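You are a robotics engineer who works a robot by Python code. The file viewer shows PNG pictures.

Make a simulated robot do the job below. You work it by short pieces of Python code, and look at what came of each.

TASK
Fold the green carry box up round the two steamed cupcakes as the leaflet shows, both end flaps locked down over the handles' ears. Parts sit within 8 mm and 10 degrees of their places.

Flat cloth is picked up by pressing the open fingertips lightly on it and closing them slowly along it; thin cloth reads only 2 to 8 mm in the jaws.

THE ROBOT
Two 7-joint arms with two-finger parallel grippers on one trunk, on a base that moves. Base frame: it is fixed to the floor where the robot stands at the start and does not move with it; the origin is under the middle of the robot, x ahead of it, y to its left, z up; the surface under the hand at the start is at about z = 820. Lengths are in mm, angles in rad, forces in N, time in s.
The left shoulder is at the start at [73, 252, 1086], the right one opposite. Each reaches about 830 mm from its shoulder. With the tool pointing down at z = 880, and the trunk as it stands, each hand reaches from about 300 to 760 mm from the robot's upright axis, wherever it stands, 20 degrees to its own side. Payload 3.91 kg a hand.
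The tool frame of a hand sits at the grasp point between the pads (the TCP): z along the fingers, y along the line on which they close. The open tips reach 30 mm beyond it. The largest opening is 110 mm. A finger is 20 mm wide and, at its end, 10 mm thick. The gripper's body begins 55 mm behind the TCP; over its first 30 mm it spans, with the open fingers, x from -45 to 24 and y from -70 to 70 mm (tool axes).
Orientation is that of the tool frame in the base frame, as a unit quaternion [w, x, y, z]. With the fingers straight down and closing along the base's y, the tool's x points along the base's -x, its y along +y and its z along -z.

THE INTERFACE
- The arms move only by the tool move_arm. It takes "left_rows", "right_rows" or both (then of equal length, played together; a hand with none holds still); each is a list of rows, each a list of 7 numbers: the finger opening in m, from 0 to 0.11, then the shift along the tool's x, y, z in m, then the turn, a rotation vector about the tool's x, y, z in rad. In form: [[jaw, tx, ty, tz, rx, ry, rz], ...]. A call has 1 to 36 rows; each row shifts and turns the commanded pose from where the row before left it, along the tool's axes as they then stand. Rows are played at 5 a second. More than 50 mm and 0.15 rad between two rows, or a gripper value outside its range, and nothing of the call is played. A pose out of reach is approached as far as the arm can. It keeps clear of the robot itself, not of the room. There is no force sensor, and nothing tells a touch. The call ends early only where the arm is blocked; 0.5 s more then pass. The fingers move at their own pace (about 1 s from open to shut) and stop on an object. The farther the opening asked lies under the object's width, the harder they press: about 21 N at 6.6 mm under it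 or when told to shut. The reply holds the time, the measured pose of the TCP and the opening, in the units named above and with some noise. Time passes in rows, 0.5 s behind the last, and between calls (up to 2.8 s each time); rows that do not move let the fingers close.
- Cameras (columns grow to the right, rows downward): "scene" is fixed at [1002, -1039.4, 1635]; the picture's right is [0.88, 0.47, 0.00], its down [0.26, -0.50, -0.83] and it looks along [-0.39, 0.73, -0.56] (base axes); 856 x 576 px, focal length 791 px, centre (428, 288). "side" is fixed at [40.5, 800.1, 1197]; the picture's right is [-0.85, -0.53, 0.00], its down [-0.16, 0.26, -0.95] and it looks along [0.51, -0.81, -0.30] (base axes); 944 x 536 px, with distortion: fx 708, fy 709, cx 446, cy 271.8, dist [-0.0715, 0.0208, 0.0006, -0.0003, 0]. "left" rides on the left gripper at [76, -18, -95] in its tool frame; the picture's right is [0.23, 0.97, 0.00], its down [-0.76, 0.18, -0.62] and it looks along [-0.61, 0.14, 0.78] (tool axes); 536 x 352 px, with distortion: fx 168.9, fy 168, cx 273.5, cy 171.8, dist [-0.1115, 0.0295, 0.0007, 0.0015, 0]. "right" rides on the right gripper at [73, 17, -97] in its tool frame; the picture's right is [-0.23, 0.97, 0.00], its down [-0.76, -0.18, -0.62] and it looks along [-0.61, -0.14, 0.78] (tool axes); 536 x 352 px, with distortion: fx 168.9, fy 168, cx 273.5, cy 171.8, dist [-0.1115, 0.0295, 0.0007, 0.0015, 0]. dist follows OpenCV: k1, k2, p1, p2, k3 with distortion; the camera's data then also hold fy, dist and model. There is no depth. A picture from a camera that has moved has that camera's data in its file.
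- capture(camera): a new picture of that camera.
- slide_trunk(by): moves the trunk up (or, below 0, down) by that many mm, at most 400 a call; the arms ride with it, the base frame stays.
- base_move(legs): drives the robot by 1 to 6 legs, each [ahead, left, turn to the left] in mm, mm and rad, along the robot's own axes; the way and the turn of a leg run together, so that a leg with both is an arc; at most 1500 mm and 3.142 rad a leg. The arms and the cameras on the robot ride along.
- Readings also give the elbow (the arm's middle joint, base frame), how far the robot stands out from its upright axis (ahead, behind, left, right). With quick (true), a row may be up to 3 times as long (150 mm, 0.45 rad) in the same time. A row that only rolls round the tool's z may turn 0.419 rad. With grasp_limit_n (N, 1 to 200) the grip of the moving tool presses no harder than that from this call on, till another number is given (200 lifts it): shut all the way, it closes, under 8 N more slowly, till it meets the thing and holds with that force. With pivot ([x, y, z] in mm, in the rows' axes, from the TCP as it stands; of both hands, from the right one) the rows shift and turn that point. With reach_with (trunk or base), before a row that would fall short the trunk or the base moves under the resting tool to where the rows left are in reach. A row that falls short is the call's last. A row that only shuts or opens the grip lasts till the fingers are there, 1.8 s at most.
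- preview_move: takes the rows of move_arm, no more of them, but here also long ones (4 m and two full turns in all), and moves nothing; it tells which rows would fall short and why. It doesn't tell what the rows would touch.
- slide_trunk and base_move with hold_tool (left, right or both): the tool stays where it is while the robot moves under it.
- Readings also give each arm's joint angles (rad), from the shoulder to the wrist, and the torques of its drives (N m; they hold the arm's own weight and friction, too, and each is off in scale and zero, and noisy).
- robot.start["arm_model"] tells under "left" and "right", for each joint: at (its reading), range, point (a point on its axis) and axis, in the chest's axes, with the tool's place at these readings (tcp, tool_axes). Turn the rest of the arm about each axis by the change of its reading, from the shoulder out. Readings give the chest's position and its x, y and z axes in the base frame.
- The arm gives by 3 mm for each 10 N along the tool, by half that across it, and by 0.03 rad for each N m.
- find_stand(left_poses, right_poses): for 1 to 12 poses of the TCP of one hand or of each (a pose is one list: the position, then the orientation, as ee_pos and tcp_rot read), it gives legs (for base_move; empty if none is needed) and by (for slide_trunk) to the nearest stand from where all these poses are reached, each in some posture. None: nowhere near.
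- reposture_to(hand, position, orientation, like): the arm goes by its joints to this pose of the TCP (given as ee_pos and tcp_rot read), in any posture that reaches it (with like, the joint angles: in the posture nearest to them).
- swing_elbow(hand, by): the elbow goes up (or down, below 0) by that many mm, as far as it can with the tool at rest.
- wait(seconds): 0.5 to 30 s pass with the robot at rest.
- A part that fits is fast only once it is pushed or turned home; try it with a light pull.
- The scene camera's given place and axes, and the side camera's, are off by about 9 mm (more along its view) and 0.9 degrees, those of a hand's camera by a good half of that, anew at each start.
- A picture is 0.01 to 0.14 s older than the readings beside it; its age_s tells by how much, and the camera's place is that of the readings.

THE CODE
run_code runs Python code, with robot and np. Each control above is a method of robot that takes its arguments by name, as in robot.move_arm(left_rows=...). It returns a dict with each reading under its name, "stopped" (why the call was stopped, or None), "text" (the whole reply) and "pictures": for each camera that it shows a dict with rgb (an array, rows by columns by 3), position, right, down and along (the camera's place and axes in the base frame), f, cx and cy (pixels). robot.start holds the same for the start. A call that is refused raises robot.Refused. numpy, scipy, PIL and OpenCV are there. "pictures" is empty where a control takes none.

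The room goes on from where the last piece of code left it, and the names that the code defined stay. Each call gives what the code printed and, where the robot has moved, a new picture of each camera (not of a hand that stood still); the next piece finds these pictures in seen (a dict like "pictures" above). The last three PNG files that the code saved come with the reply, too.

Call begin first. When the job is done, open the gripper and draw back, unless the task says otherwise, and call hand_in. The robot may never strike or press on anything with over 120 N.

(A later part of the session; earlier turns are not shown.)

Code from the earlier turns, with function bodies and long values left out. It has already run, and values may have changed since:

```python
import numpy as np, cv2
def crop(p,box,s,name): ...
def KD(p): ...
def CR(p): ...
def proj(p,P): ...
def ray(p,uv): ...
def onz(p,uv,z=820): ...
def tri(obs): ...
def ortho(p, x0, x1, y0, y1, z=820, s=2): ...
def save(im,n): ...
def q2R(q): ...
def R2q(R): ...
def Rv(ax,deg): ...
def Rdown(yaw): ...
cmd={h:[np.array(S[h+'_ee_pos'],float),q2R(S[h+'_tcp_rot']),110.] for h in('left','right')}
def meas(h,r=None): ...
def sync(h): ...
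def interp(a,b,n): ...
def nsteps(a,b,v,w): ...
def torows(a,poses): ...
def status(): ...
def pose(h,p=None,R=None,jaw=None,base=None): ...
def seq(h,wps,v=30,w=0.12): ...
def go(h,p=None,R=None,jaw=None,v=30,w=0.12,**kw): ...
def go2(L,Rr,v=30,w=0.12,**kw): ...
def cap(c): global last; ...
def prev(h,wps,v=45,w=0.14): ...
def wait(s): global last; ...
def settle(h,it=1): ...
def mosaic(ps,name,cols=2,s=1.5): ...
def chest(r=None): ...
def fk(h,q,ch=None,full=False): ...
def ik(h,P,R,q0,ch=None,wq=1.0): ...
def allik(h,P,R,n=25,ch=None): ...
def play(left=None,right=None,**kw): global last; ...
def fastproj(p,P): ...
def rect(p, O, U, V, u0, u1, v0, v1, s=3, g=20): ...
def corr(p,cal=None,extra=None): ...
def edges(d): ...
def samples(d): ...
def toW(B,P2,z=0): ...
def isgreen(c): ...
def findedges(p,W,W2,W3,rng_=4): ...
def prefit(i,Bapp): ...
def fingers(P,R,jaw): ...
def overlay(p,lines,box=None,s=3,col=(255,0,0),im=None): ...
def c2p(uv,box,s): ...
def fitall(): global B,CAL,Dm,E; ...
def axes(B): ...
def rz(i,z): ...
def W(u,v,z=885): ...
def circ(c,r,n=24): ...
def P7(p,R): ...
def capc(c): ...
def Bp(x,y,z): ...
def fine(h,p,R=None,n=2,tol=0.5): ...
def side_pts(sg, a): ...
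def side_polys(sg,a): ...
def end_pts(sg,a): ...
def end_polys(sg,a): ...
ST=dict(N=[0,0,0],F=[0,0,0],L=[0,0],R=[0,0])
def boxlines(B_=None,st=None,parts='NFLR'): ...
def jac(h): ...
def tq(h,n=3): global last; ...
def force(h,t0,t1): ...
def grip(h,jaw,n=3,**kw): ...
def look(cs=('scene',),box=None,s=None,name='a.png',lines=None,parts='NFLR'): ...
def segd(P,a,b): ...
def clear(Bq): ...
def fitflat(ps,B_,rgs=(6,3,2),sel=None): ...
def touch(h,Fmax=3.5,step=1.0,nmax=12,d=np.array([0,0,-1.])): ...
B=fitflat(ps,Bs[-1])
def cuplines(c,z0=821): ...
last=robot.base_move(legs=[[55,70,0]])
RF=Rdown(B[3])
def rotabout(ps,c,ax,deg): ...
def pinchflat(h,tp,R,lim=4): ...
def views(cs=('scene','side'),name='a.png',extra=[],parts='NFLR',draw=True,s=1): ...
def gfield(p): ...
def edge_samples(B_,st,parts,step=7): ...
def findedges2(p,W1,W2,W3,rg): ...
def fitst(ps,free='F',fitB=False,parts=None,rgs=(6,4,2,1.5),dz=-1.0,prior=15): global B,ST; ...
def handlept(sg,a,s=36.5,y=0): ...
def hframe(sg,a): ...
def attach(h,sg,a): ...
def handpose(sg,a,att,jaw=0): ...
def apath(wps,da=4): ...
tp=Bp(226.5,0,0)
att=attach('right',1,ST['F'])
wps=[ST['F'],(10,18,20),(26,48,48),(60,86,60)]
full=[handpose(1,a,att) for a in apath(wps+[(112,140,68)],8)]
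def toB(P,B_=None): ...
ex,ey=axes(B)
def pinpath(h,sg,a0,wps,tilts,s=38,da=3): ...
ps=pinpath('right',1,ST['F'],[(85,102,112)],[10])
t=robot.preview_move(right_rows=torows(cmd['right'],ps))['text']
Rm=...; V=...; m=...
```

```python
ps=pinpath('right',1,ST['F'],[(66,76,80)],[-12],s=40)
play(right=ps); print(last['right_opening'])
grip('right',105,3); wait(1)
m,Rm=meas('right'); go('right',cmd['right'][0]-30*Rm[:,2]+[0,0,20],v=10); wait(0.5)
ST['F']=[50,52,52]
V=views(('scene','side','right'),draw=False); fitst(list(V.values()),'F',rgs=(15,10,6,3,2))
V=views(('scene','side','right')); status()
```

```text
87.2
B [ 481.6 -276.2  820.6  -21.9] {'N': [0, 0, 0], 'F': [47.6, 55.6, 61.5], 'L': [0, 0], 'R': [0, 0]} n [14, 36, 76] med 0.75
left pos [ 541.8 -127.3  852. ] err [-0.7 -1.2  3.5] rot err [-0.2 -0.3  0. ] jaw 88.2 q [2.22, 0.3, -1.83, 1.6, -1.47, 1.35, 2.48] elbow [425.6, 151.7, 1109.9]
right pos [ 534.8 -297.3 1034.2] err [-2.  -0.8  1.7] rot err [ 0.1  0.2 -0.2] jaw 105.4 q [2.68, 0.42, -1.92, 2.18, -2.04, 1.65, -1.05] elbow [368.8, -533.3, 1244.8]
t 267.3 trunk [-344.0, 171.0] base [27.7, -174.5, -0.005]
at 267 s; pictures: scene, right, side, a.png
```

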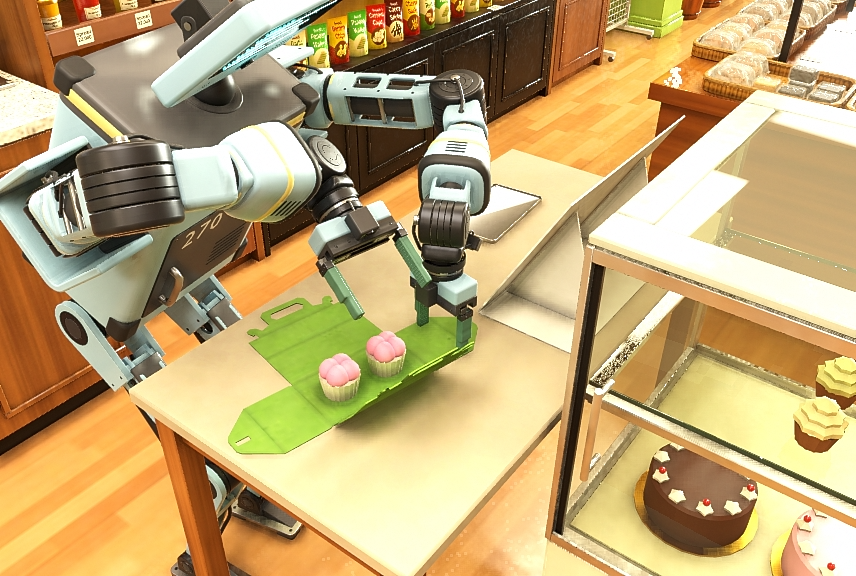

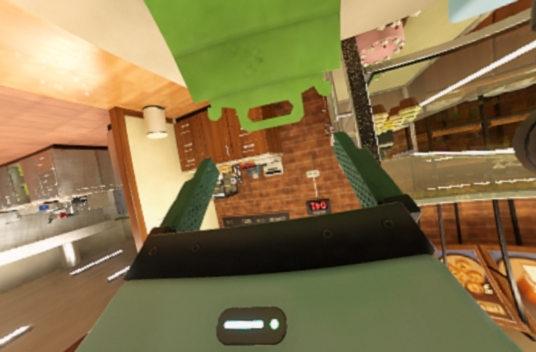

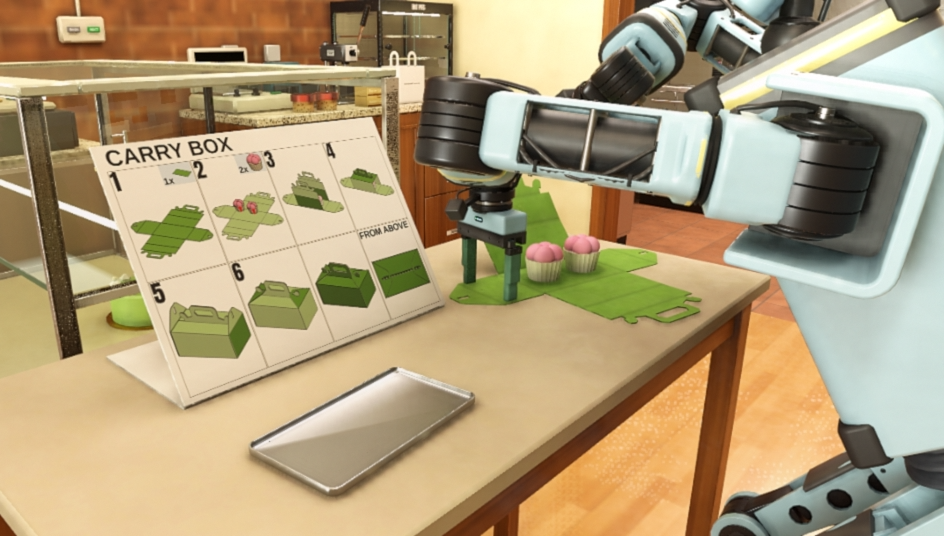

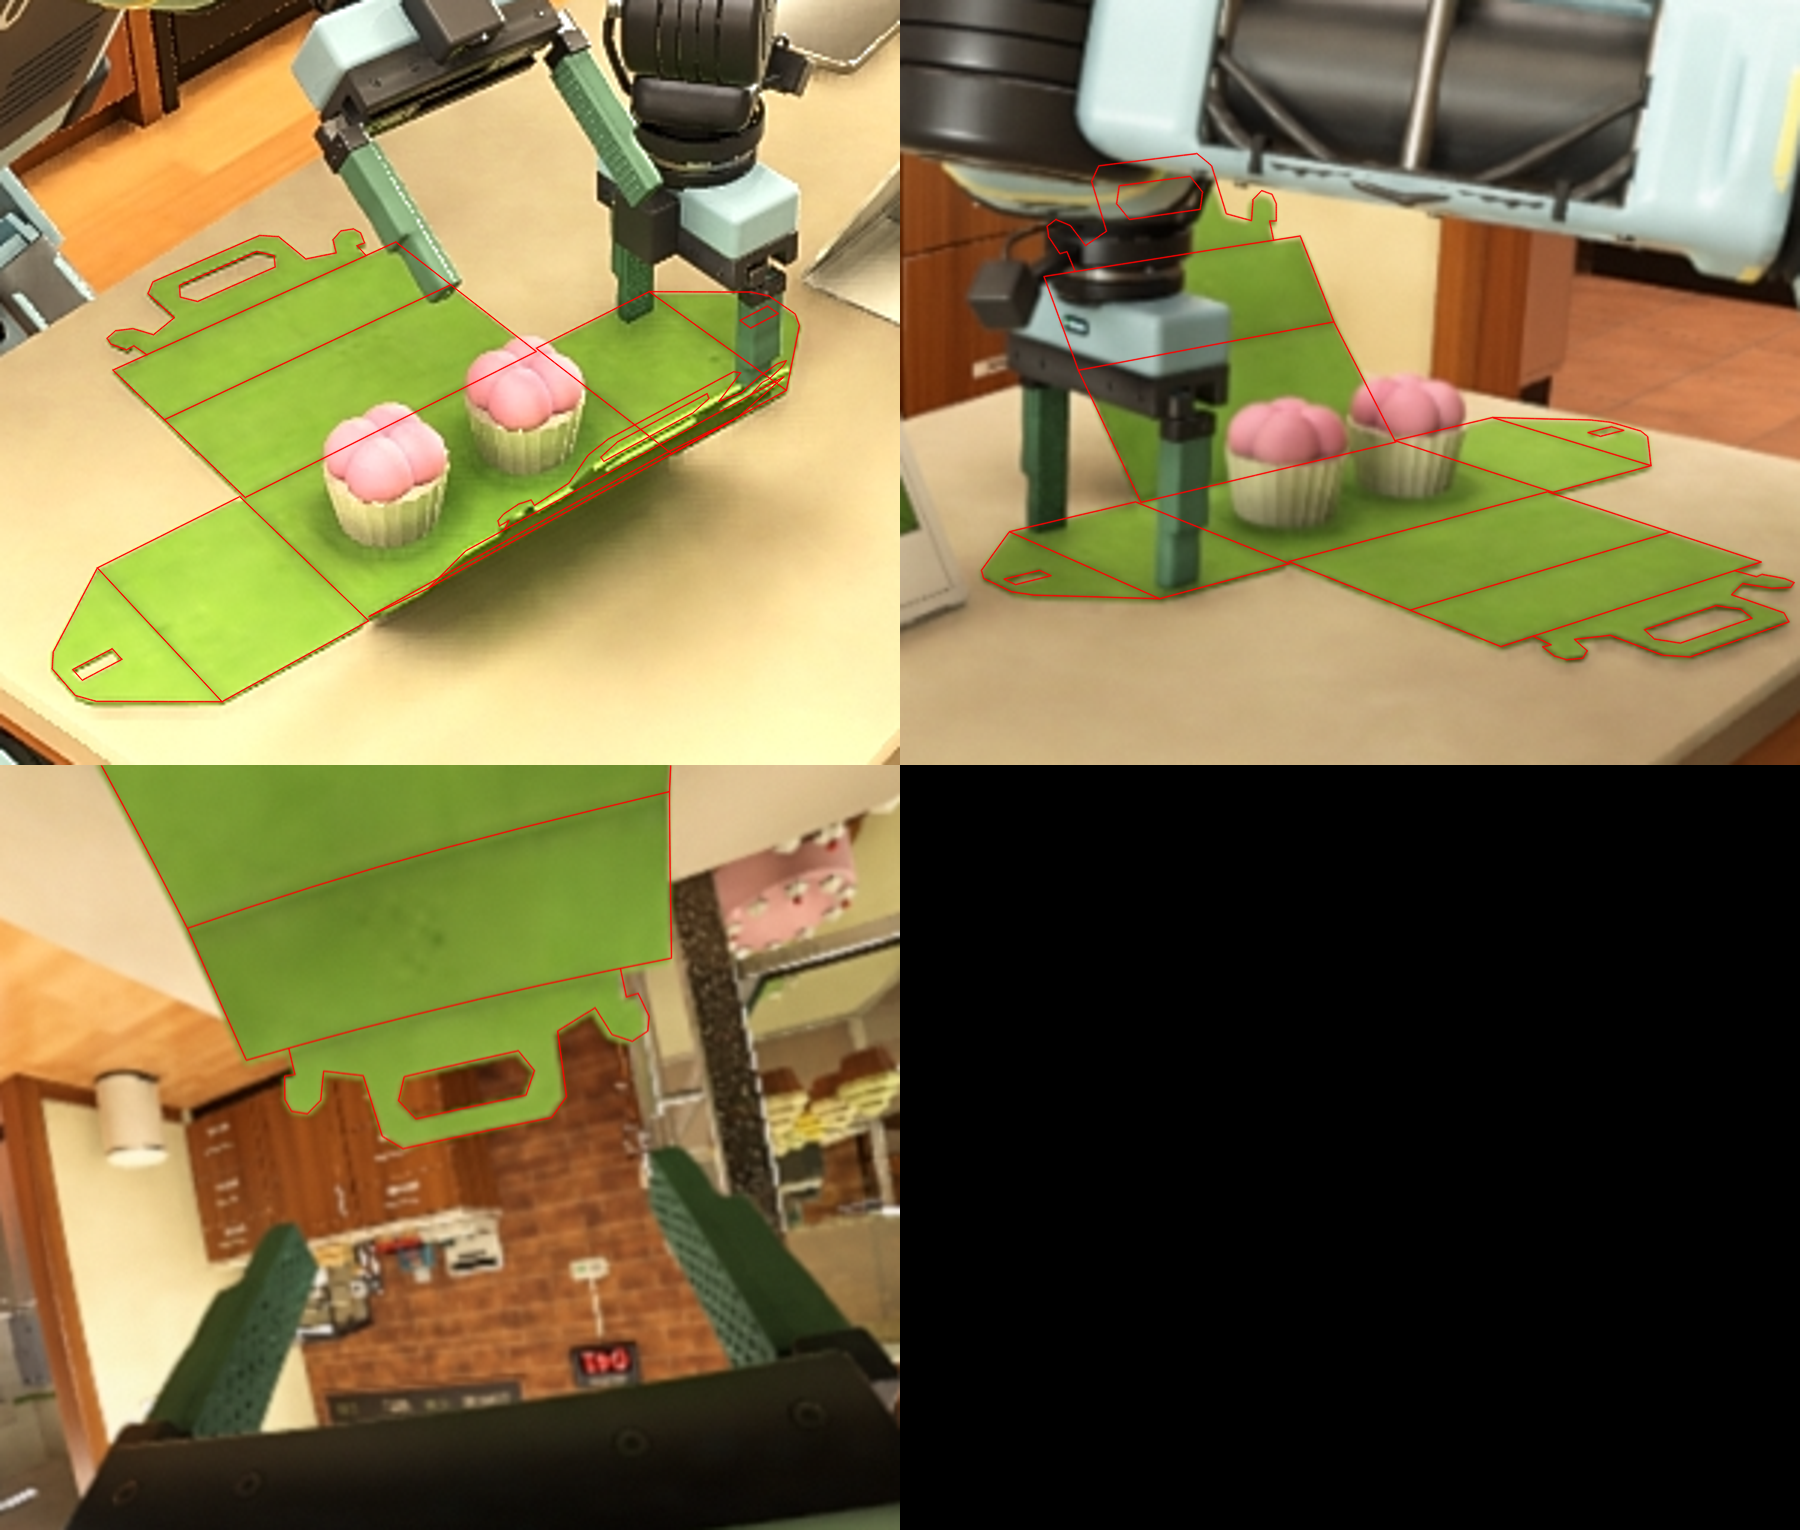

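```python
RG=Rdown(B[3]-90)
aT=(65,82,88); hp=handlept(1,aT,12); print(hp)
wp=[(Bp(140,-5,260),Rdown(B[3]-45),100),(Bp(140,-5,240),RG),(Bp(140,-5,130+30),None),(Bp(hp[0]+0.6,-5,hp[2]+30),None)]
h2=handlept(1,(114,140,90),12)
print(prev('right',wp+[(Bp(h2[0],-5,h2[2]+30),None)]))
```

```text
[ 97.3   0.  138.6]
every row is in reach
at 267 s; pictures: scene, side
```

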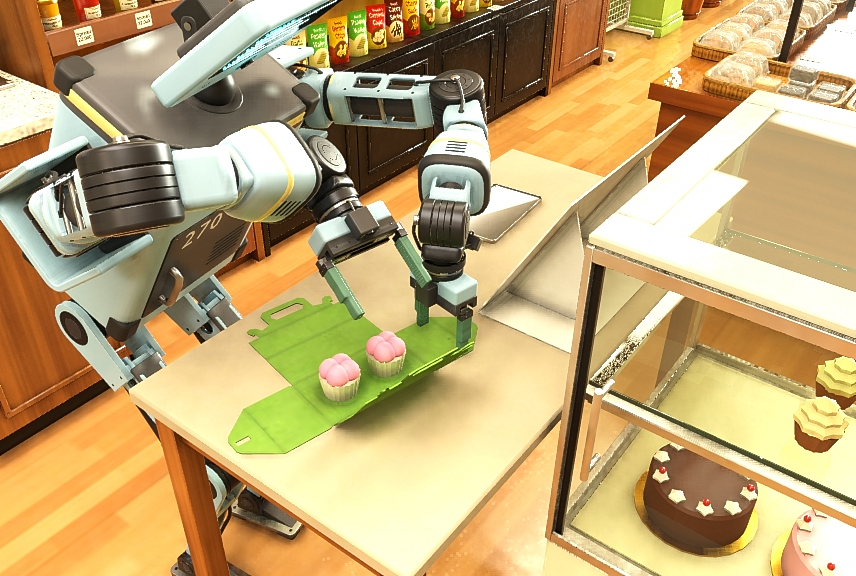

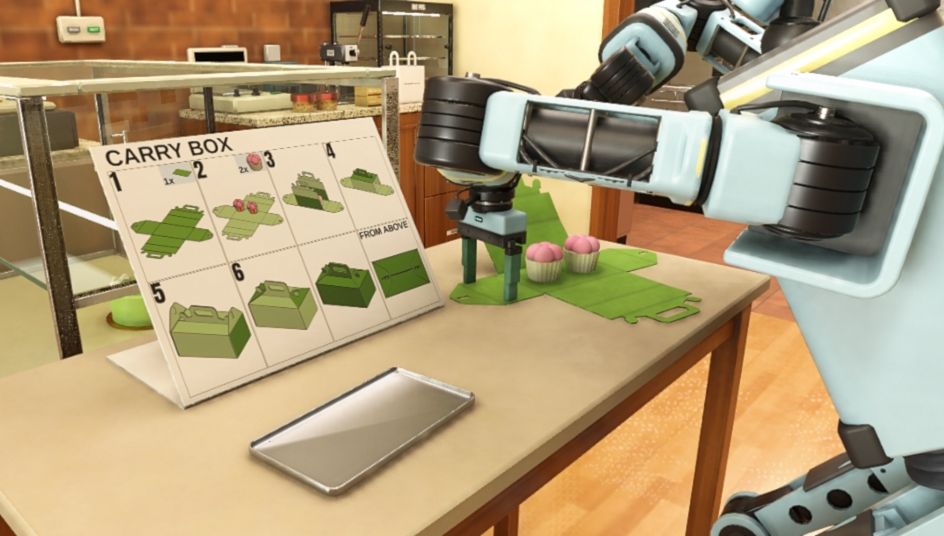

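```python
sync('right')
RG=Rdown(B[3]-90)
play(right=seq('right',wp[:2],v=30,w=0.12))
go('right',Bp(142,-5,160),v=15); print(fine('right',Bp(142,-5,160),RG,n=1))
tp=Bp(hp[0]+0.6,-5,hp[2]+30); go('right',tp,v=6); print(fine('right',tp,RG))
for j in(80,60,40,20,8): grip('right',j,2,grasp_limit_n=8)
grip('right',0,3); print(last['right_opening'])
ST['F']=list(aT)
V=views(('scene','side','right'),draw=False); fitst(list(V.values()),'F',fitB=True)
m,Rm=meas('right'); print('tip',toB(m+30*Rm[:,2]),'handle pts',[handlept(1,ST['F'],s) for s in(0,12)])
V=views(('scene','right'))
```

```text
[ 1.2 -1.  -1.2]
[ 0.4 -0.3  0. ]
1.9
B [ 481.9 -277.1  820.6  -21.8] {'N': [0, 0, 0], 'F': [64.6, 79.9, 93.7], 'L': [0, 0], 'R': [0, 0]} n [207, 185, 91] med 0.25
tip [ 97.8  -4.1 138.2] handle pts [array([ 99.3,   0. , 126.1]), array([ 98.5,   0. , 138. ])]
at 289 s; pictures: scene, right, side, a.png
```

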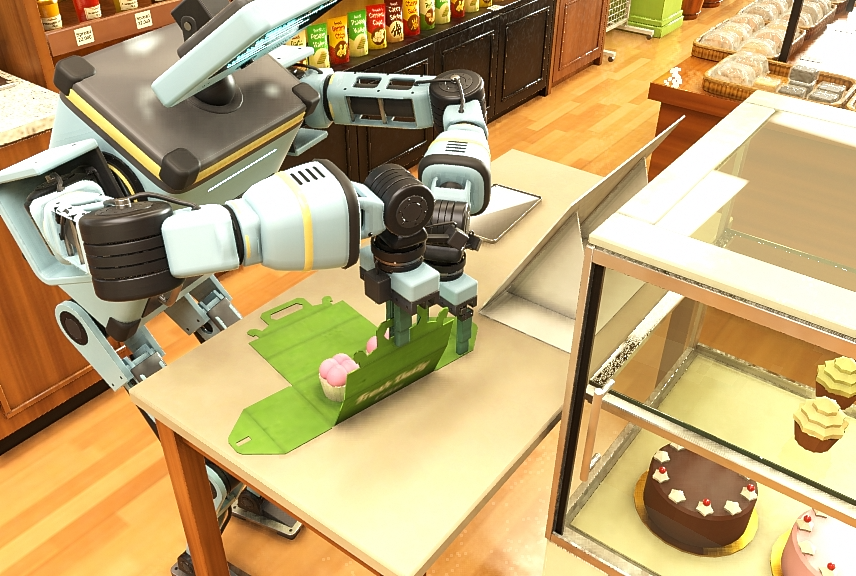

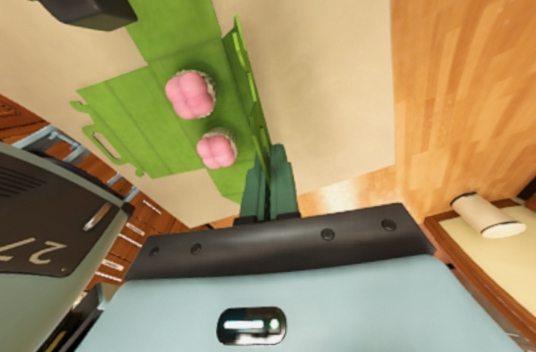

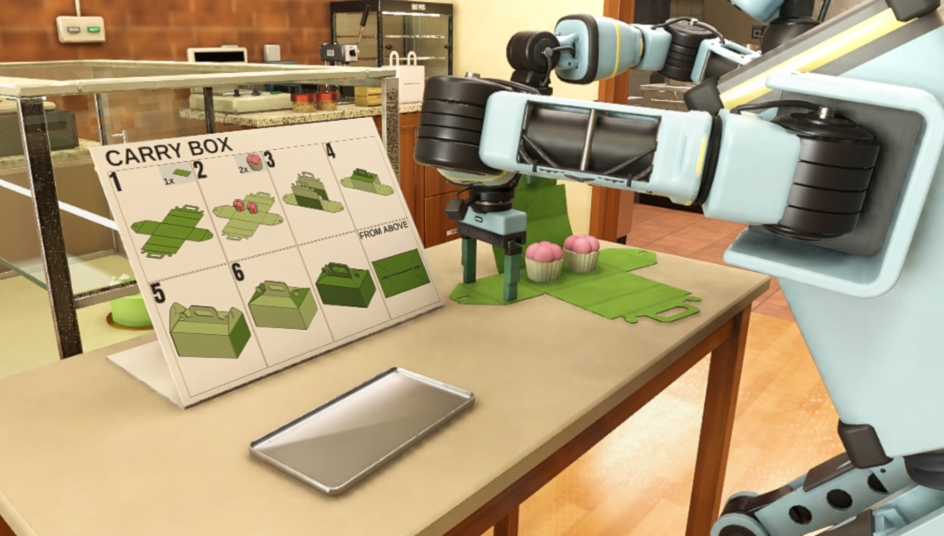

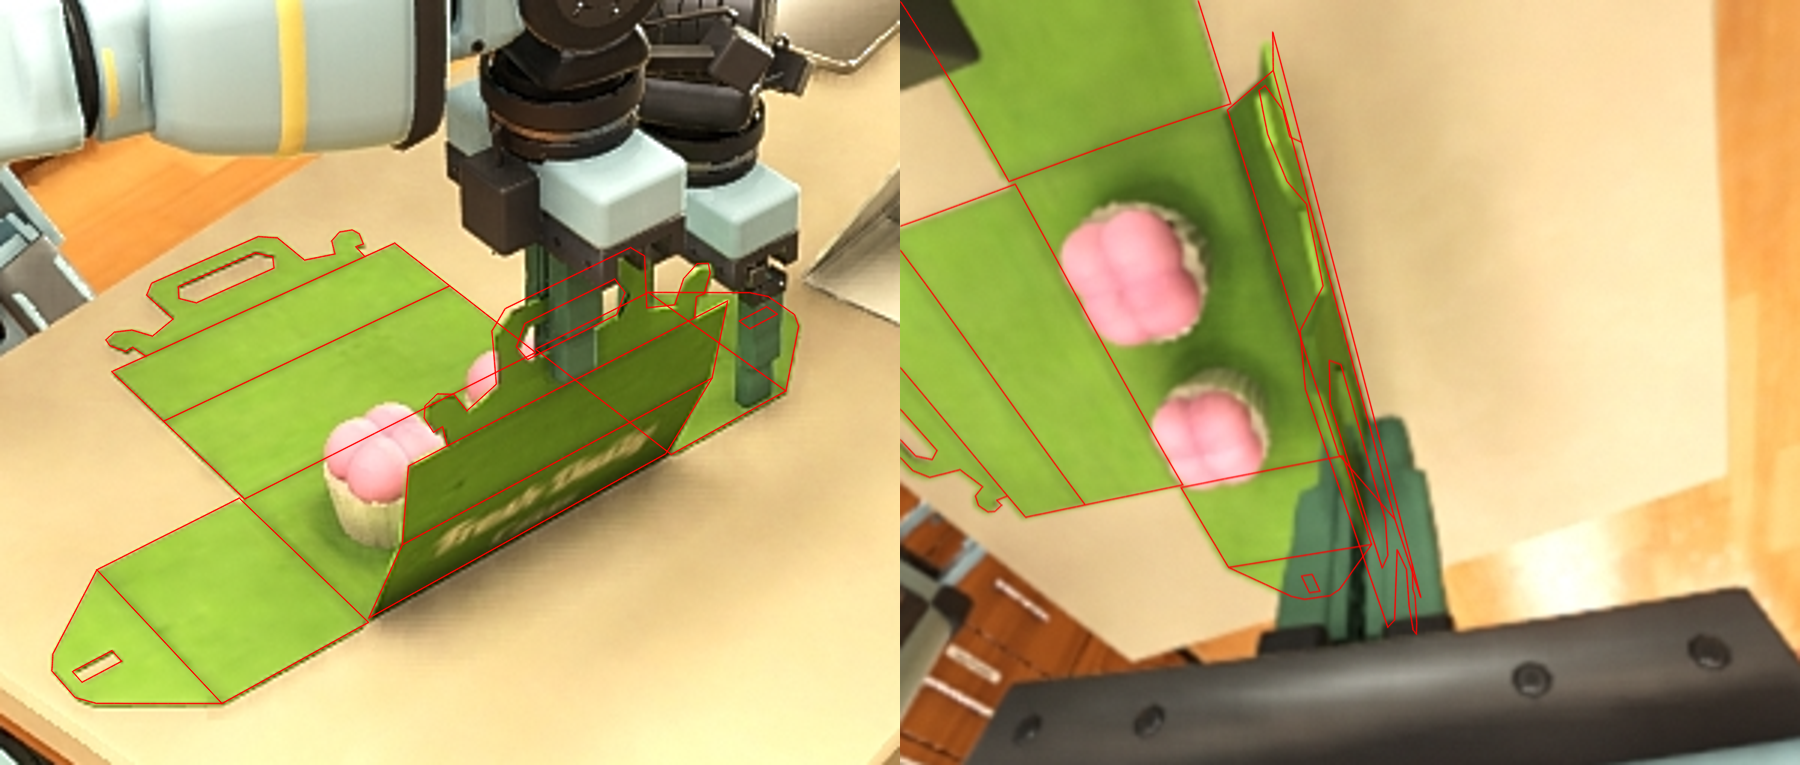

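```python
ex,ey=axes(B)
ST['F']=[64.6,81,90]; att=attach('right',1,ST['F'])
def drive(h,sg,key,wps,att,da=3):
    ps=[handpose(sg,a,att) for a in apath([ST[key]]+list(wps),da)]
    t=robot.preview_move(**{h+'_rows':torows(cmd[h],ps[1::2][:35]+ps[-1:])})['text']
    if 'every row' not in t: print(t); return False
    ok=play(**{h:ps}); ST[key]=list(wps[-1]); print('jaw',last[h+'_opening'],'err',meas(h)[0]-cmd[h][0]); return ok
drive('right',1,'F',[(72,102,90),(108,138,90)],att)
wait(0.5)
cups=lambda: cuplines(Bp(0,44,0),821)+cuplines(Bp(0,-44,0),821)
V=views(('scene','side','right'),draw=False); fitst(list(V.values()),'F',fitB=True)
V=views(('scene','side','right'))
```

```text
jaw 1.9 err [ 0.3 -0.7  3.5]
B [ 482.  -276.8  820.6  -21.8] {'N': [0, 0, 0], 'F': [113.6, 127.9, 91.5], 'L': [0, 0], 'R': [0, 0]} n [206, 200, 162] med 0.26
at 293 s; pictures: scene, right, side, a.png
```

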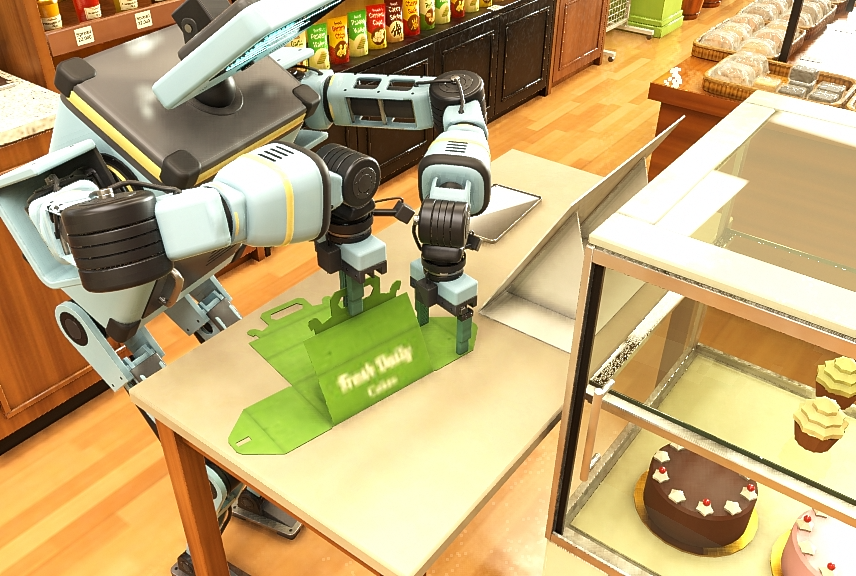

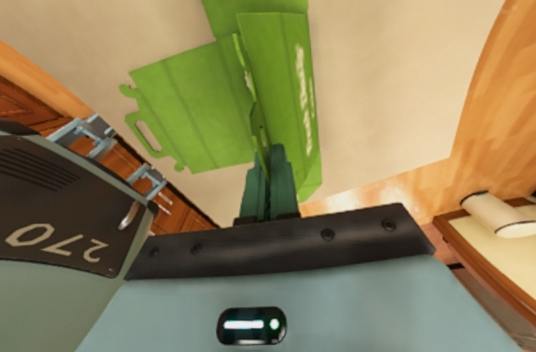

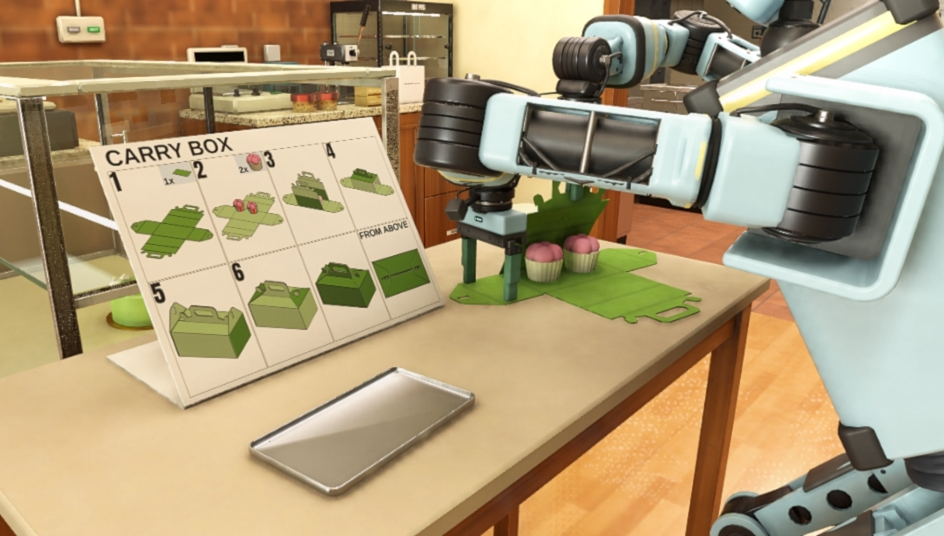

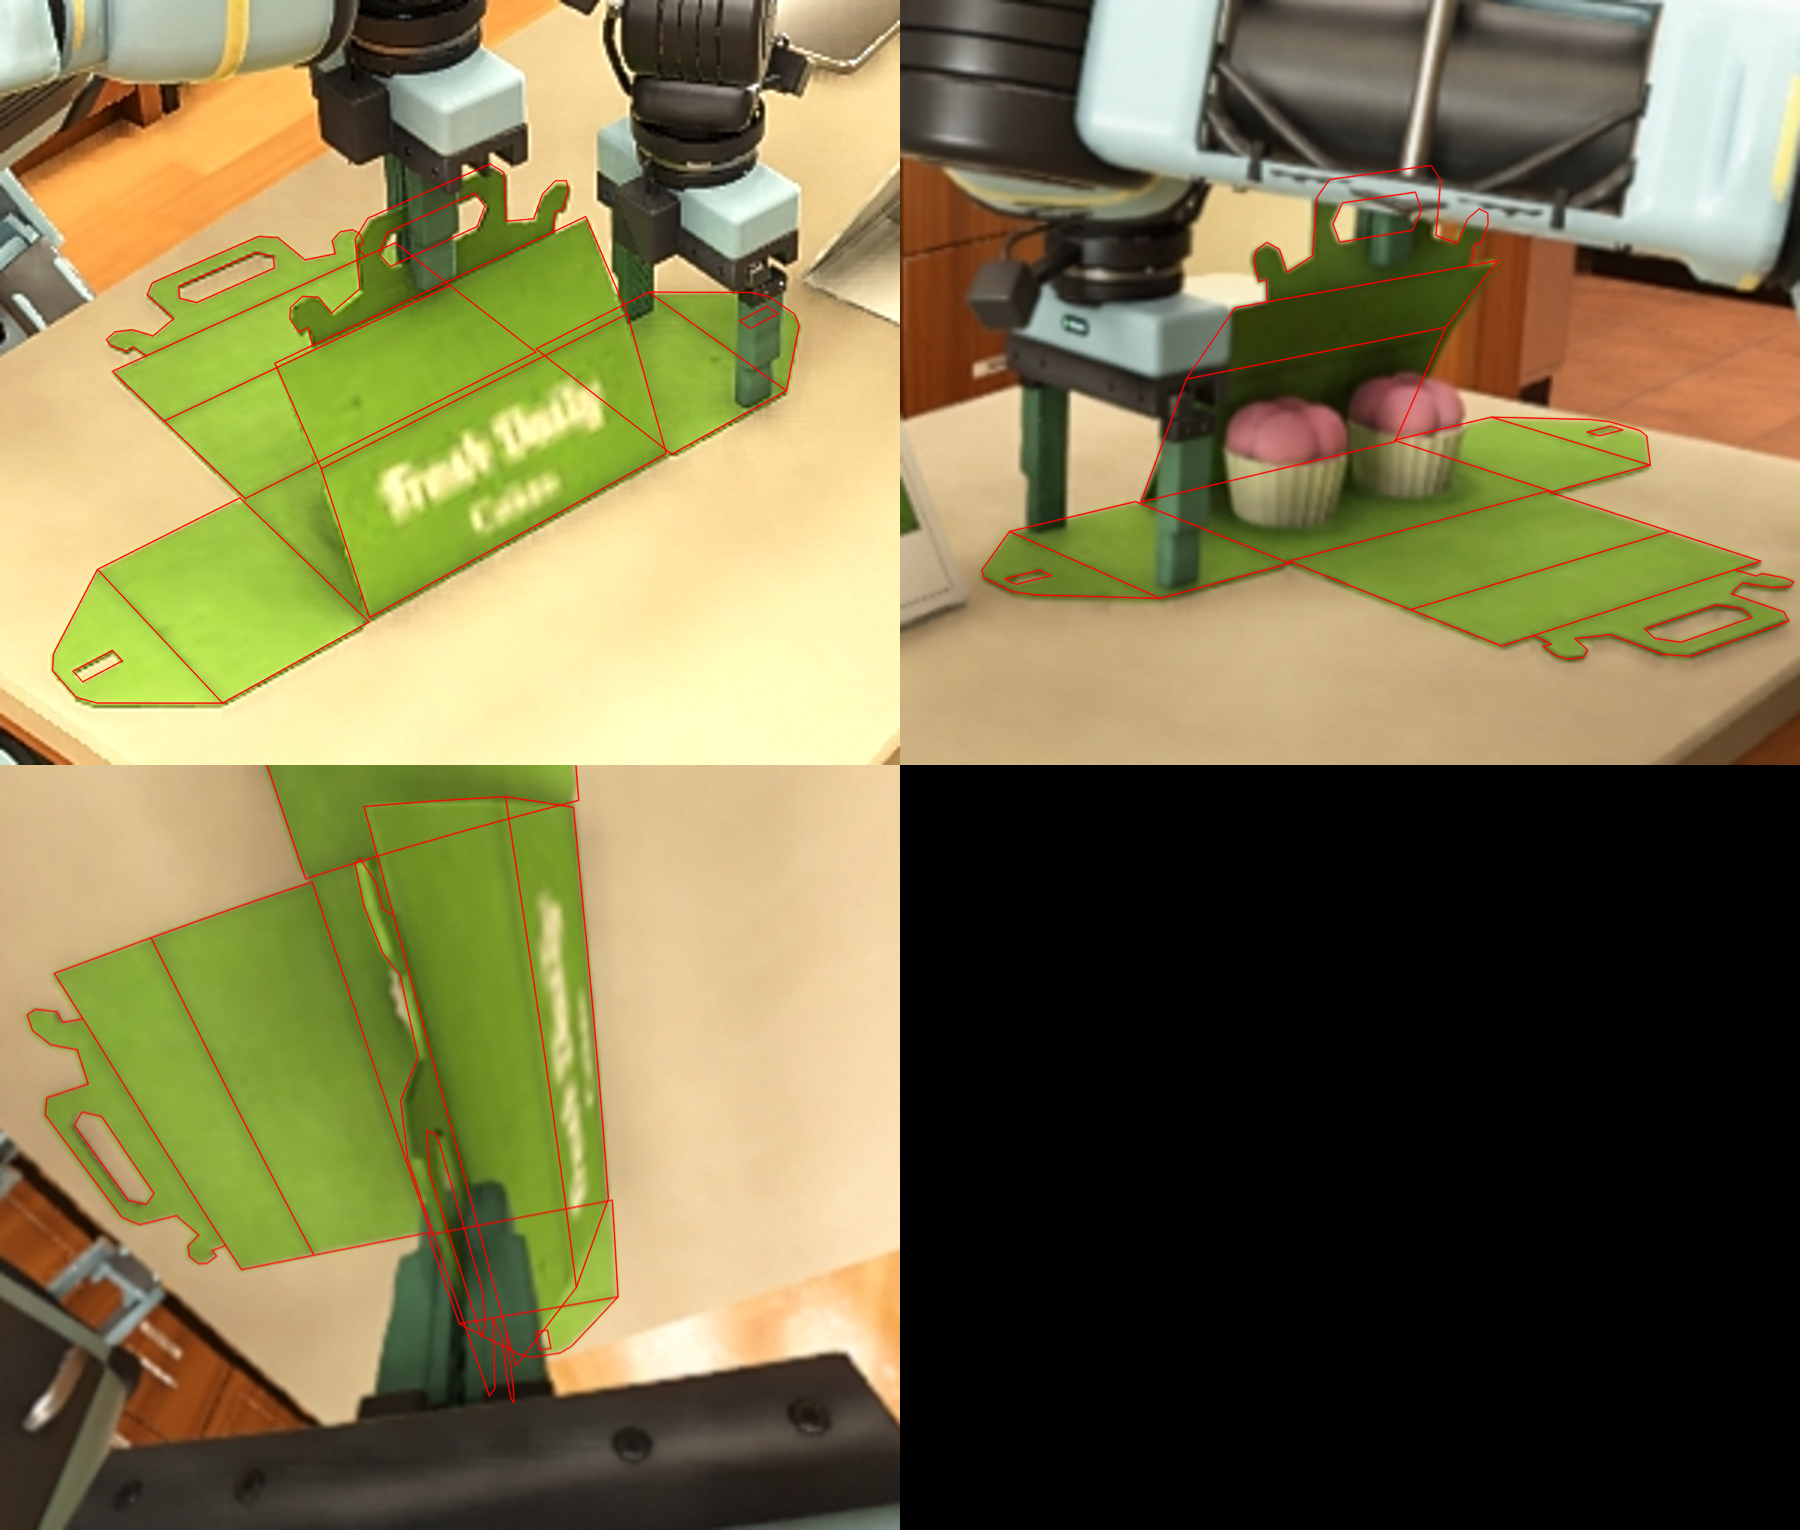

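```python
ST['F']=[113.6,128,90]; att=attach('right',1,ST['F'])
drive('right',1,'F',[(114,136,90)],att); wait(2.0)
V=views(('scene','side','right'),draw=False); fitst(list(V.values()),'F')
ST['F'][2]=90; att=attach('right',1,ST['F'])
drive('right',1,'F',[(100,124,90),(82,100,90)],att)
grip('right',30,3); grip('right',70,3); wait(0.5); go('right',cmd['right'][0]+[0,0,75],v=15); wait(0.5)
ST['F']=[80,90,70]
V=views(('scene','side','right'),draw=False); fitst(list(V.values()),'F',rgs=(12,8,5,3,2))
V=views(('scene','side'))
```

```text
jaw 1.9 err [-0.4 -1.5  2.6]
B [ 482.  -276.8  820.6  -21.8] {'N': [0, 0, 0], 'F': [115.1, 135.3, 91.0], 'L': [0, 0], 'R': [0, 0]} n [60, 42, 31] med 0.41
jaw 1.9 err [ 1.  -1.3  2.6]
B [ 482.  -276.8  820.6  -21.8] {'N': [0, 0, 0], 'F': [84.9, 94.6, 79.4], 'L': [0, 0], 'R': [0, 0]} n [73, 26, 35] med 0.34
at 305 s; pictures: scene, right, side, a.png
```

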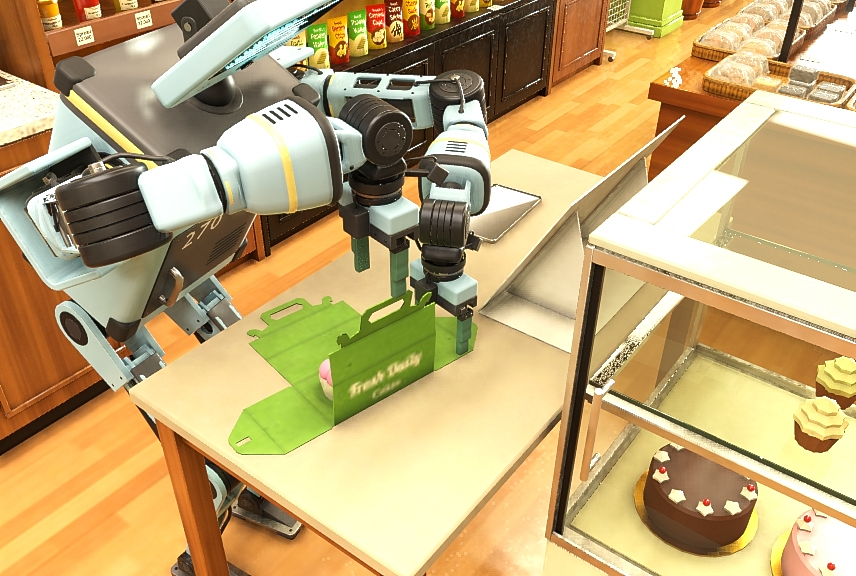

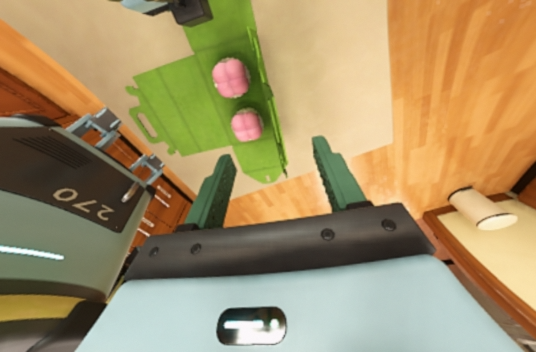

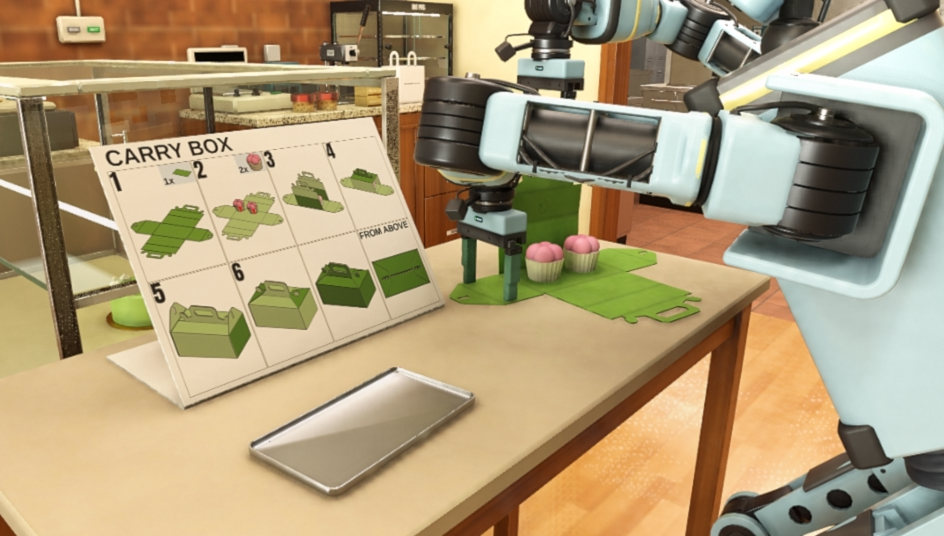

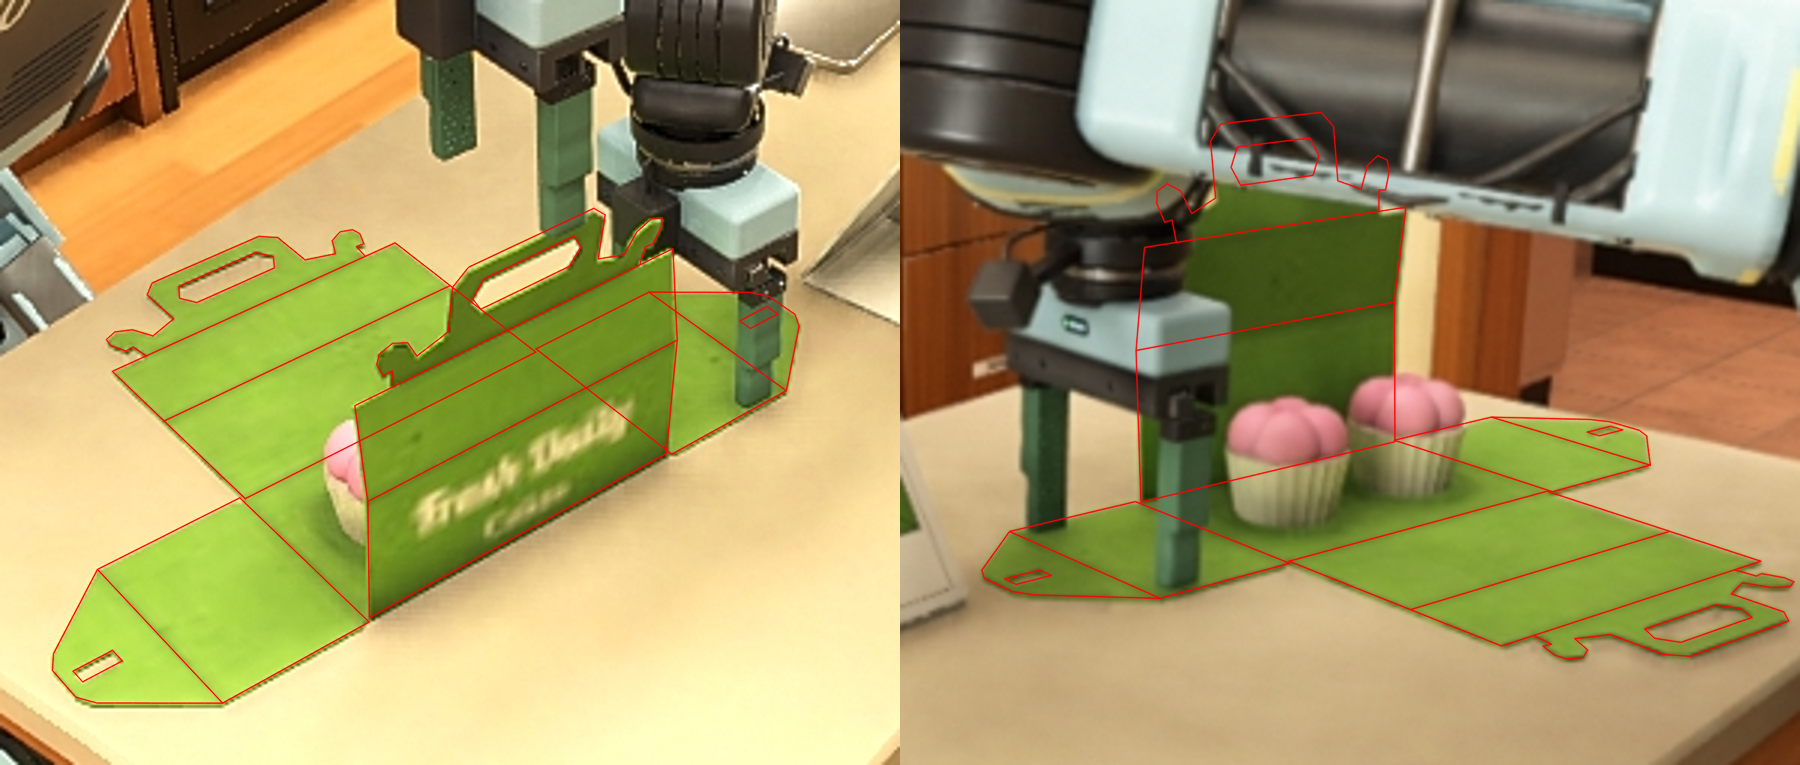

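```python
go('right',Bp(20,-200,250),Rdown(B[3]-30),98,v=30,grasp_limit_n=200)
go('left',cmd['left'][0]+[0,0,25],v=6)
last=robot.base_move(legs=[[-105,0,0]],hold_tool='left'); print(last['stopped'])
sync('left');sync('right')
RH=Rdown(B[3]+270); RF=Rdown(B[3])
tp=Bp(0,160,36); go('left',tp,RH,v=8); print(fine('left',tp,RH)); touch('left',7)
wp=[(Bp(-200,-120,200),RF),(Bp(-226.5,0,110),None),(Bp(-226.5,0,50),None)]
t=prev('right',wp+[(Bp(-226.5,0,28),None),(Bp(-190,0,130),Rv(ey,12)@RF),(Bp(-60,0,200),None)]); print(t)
if 'every row' in t:
    play(right=seq('right',wp,v=25)); print(fine('right',wp[-1][0],RF))
    V=views(('scene','side','right'),draw=False); fitst(list(V.values()),'F',fitB=True); V=views(('scene','right'))
status()
```

```text
None
[ 1.  -0.2 -0.3]
touch at [ 542.6 -128.5  851.2] F [0.  1.3 7.1] lag 2.9
every row is in reach
[0.4 1.7 1.3]
B [ 481.9 -277.6  820.6  -21.7] {'N': [0, 0, 0], 'F': [85.5, 95.3, 77.4], 'L': [0, 0], 'R': [0, 0]} n [228, 153, 65] med 0.21
left pos [ 542.6 -128.5  851.2] err [ 0.1 -0.2  2.6] rot err [-0.2  0.  -0.1] jaw 88.3 q [2.15, 0.11, -1.78, 1.02, -1.43, 1.41, 2.08] elbow [329.5, 88.7, 1085.5]
right pos [ 272.  -191.1  871.9] err [-2.9  1.  -0.2] rot err [-0.  -0.1  0.1] jaw 97.9 q [2.29, 0.29, -1.79, 2.13, -1.52, 1.33, -0.94] elbow [319.4, -489.8, 1129.8]
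t 329.2 trunk [-344.0, 170.0] base [-76.6, -168.4, -0.001]
at 329 s; pictures: scene, right, side, a.png
```

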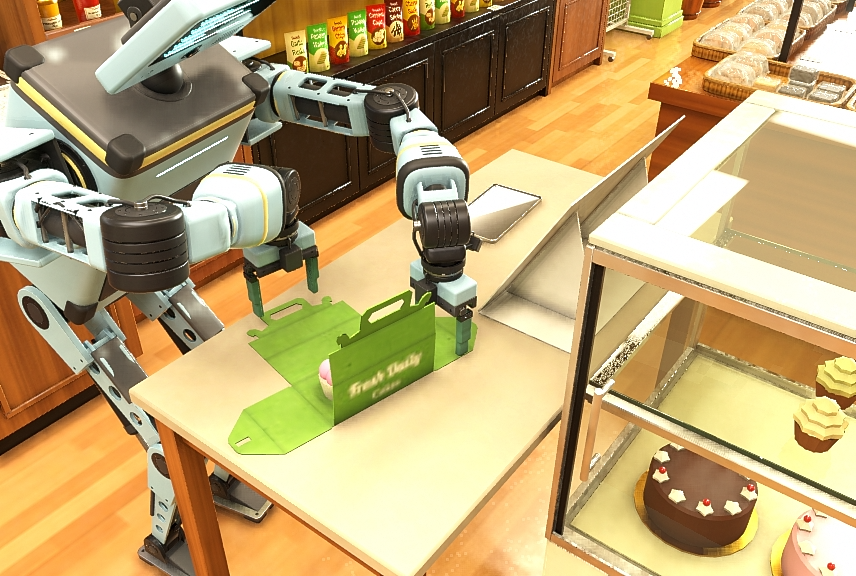

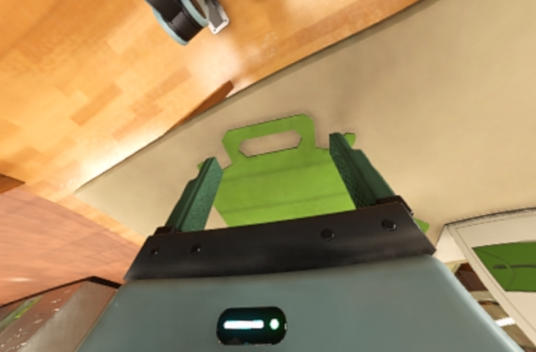

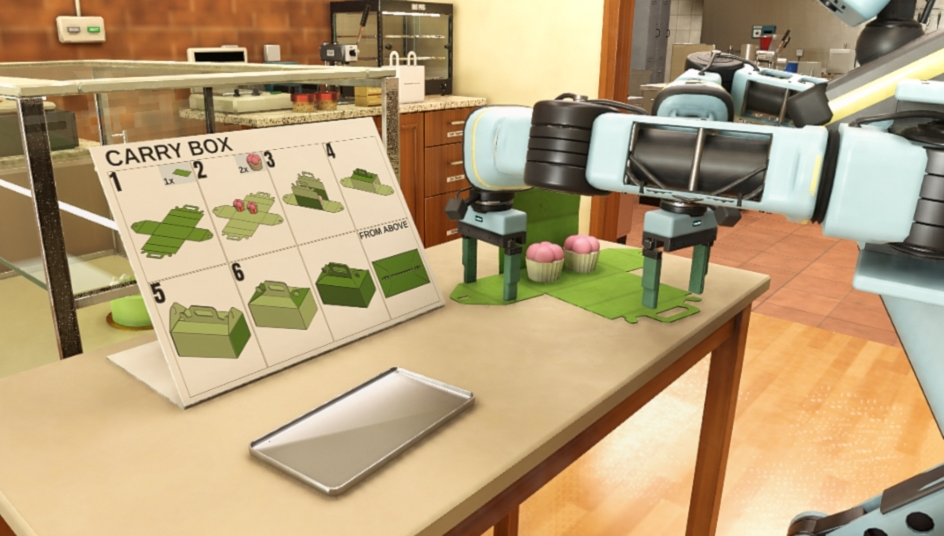

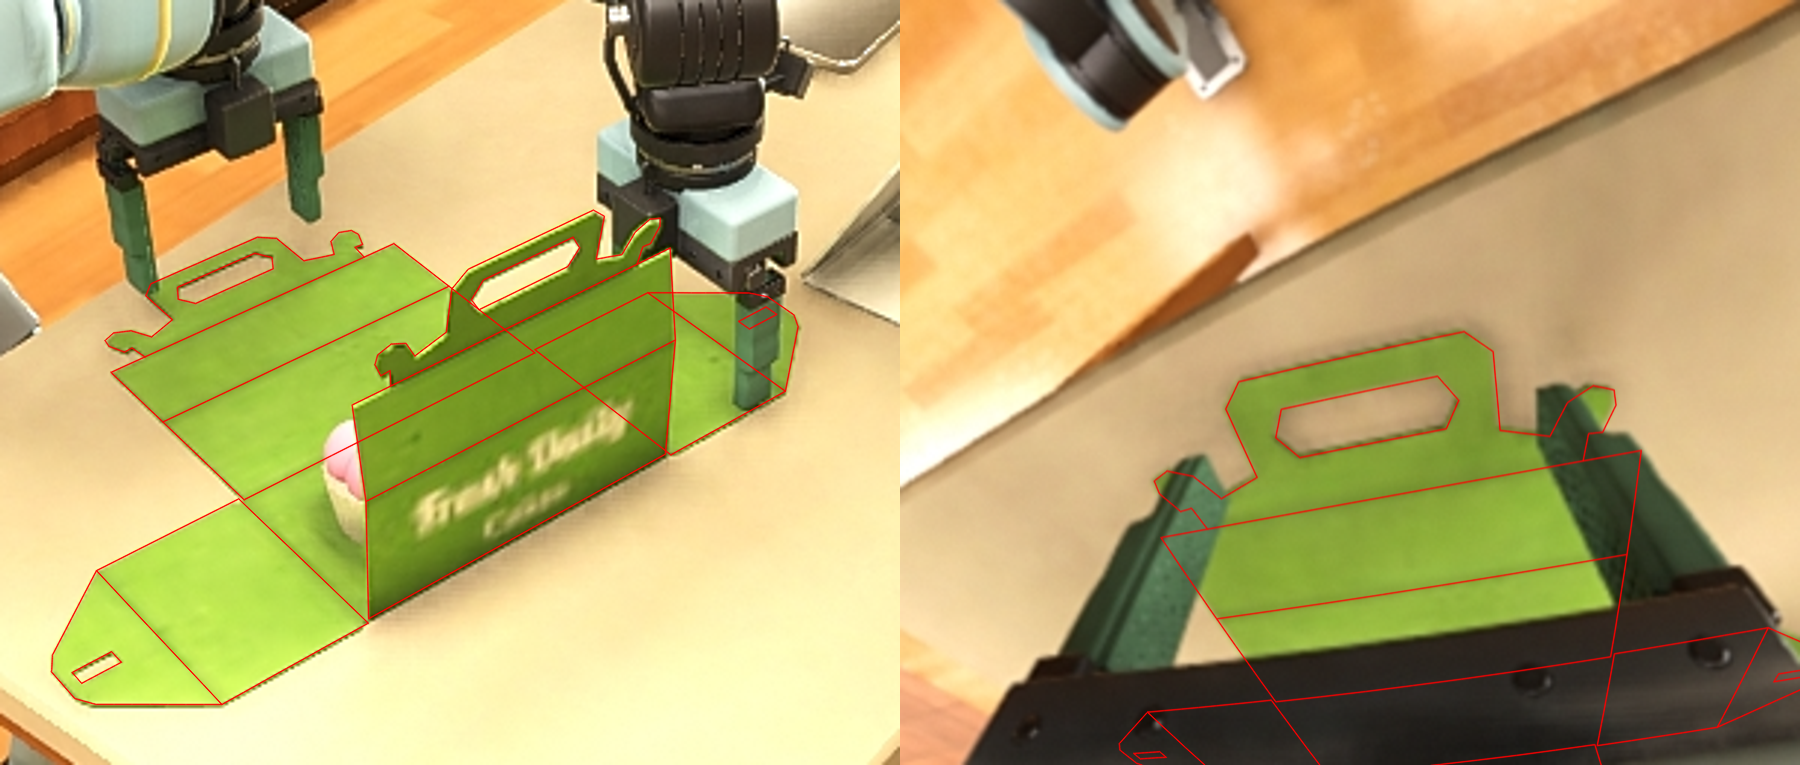

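```python
ex,ey=axes(B); RF=Rdown(B[3])
pinchflat('right',Bp(-226.5,0,0),RF)
if 85<last['right_opening']<89.5:
    cmd_err=cmd['right'][0]-meas('right')[0]
    go('right',cmd['right'][0]+[0,0,2.0])
    ST['N']=[0,0,0]
    ps=pinpath('right',-1,ST['N'],[(1.5,3,3),(10,19,21),(24,39,44),(38,55,60)],[2,14,22,24],s=36.5,da=2.5)
    t=robot.preview_move(right_rows=torows(cmd['right'],ps[:36]))['text']; print(t)
    if 'every row' in t:
        play(right=ps); print(last['right_opening'])
        ST['N']=[38,55,60] if last['right_opening']>85 else [3,4,4]
V=views(('scene','side','right'),draw=False); fitst(list(V.values()),'N',fitB=True); V=views(('scene','side','right'))
m,Rm=meas('right'); print('tip',toB(m+30*Rm[:,2]),'handle pts',[handlept(-1,ST['N'],s) for s in(20,36.5,48)])
```

```text
touch at [ 272.3 -192.7  850. ] F [-1.5  0.8  3.5] lag 1.2
level [ 0.   0.  -0.1] [ 272.2 -192.7  850. ]
jaw 87.2
every row is in reach
67.7
B [ 482.2 -277.8  820.6  -21.6] {'N': [1.1, 1.9, 1.5], 'F': [85.5, 95.3, 77.4], 'L': [0, 0], 'R': [0, 0]} n [229, 169, 105] med 0.26
tip [-170.     1.9  125.4] handle pts [array([-210. ,    0. ,    3.9]), array([-226.5,    0. ,    4.4]), array([-238. ,    0. ,    4.7])]
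at 351 s; pictures: scene, right, side, a.png
```

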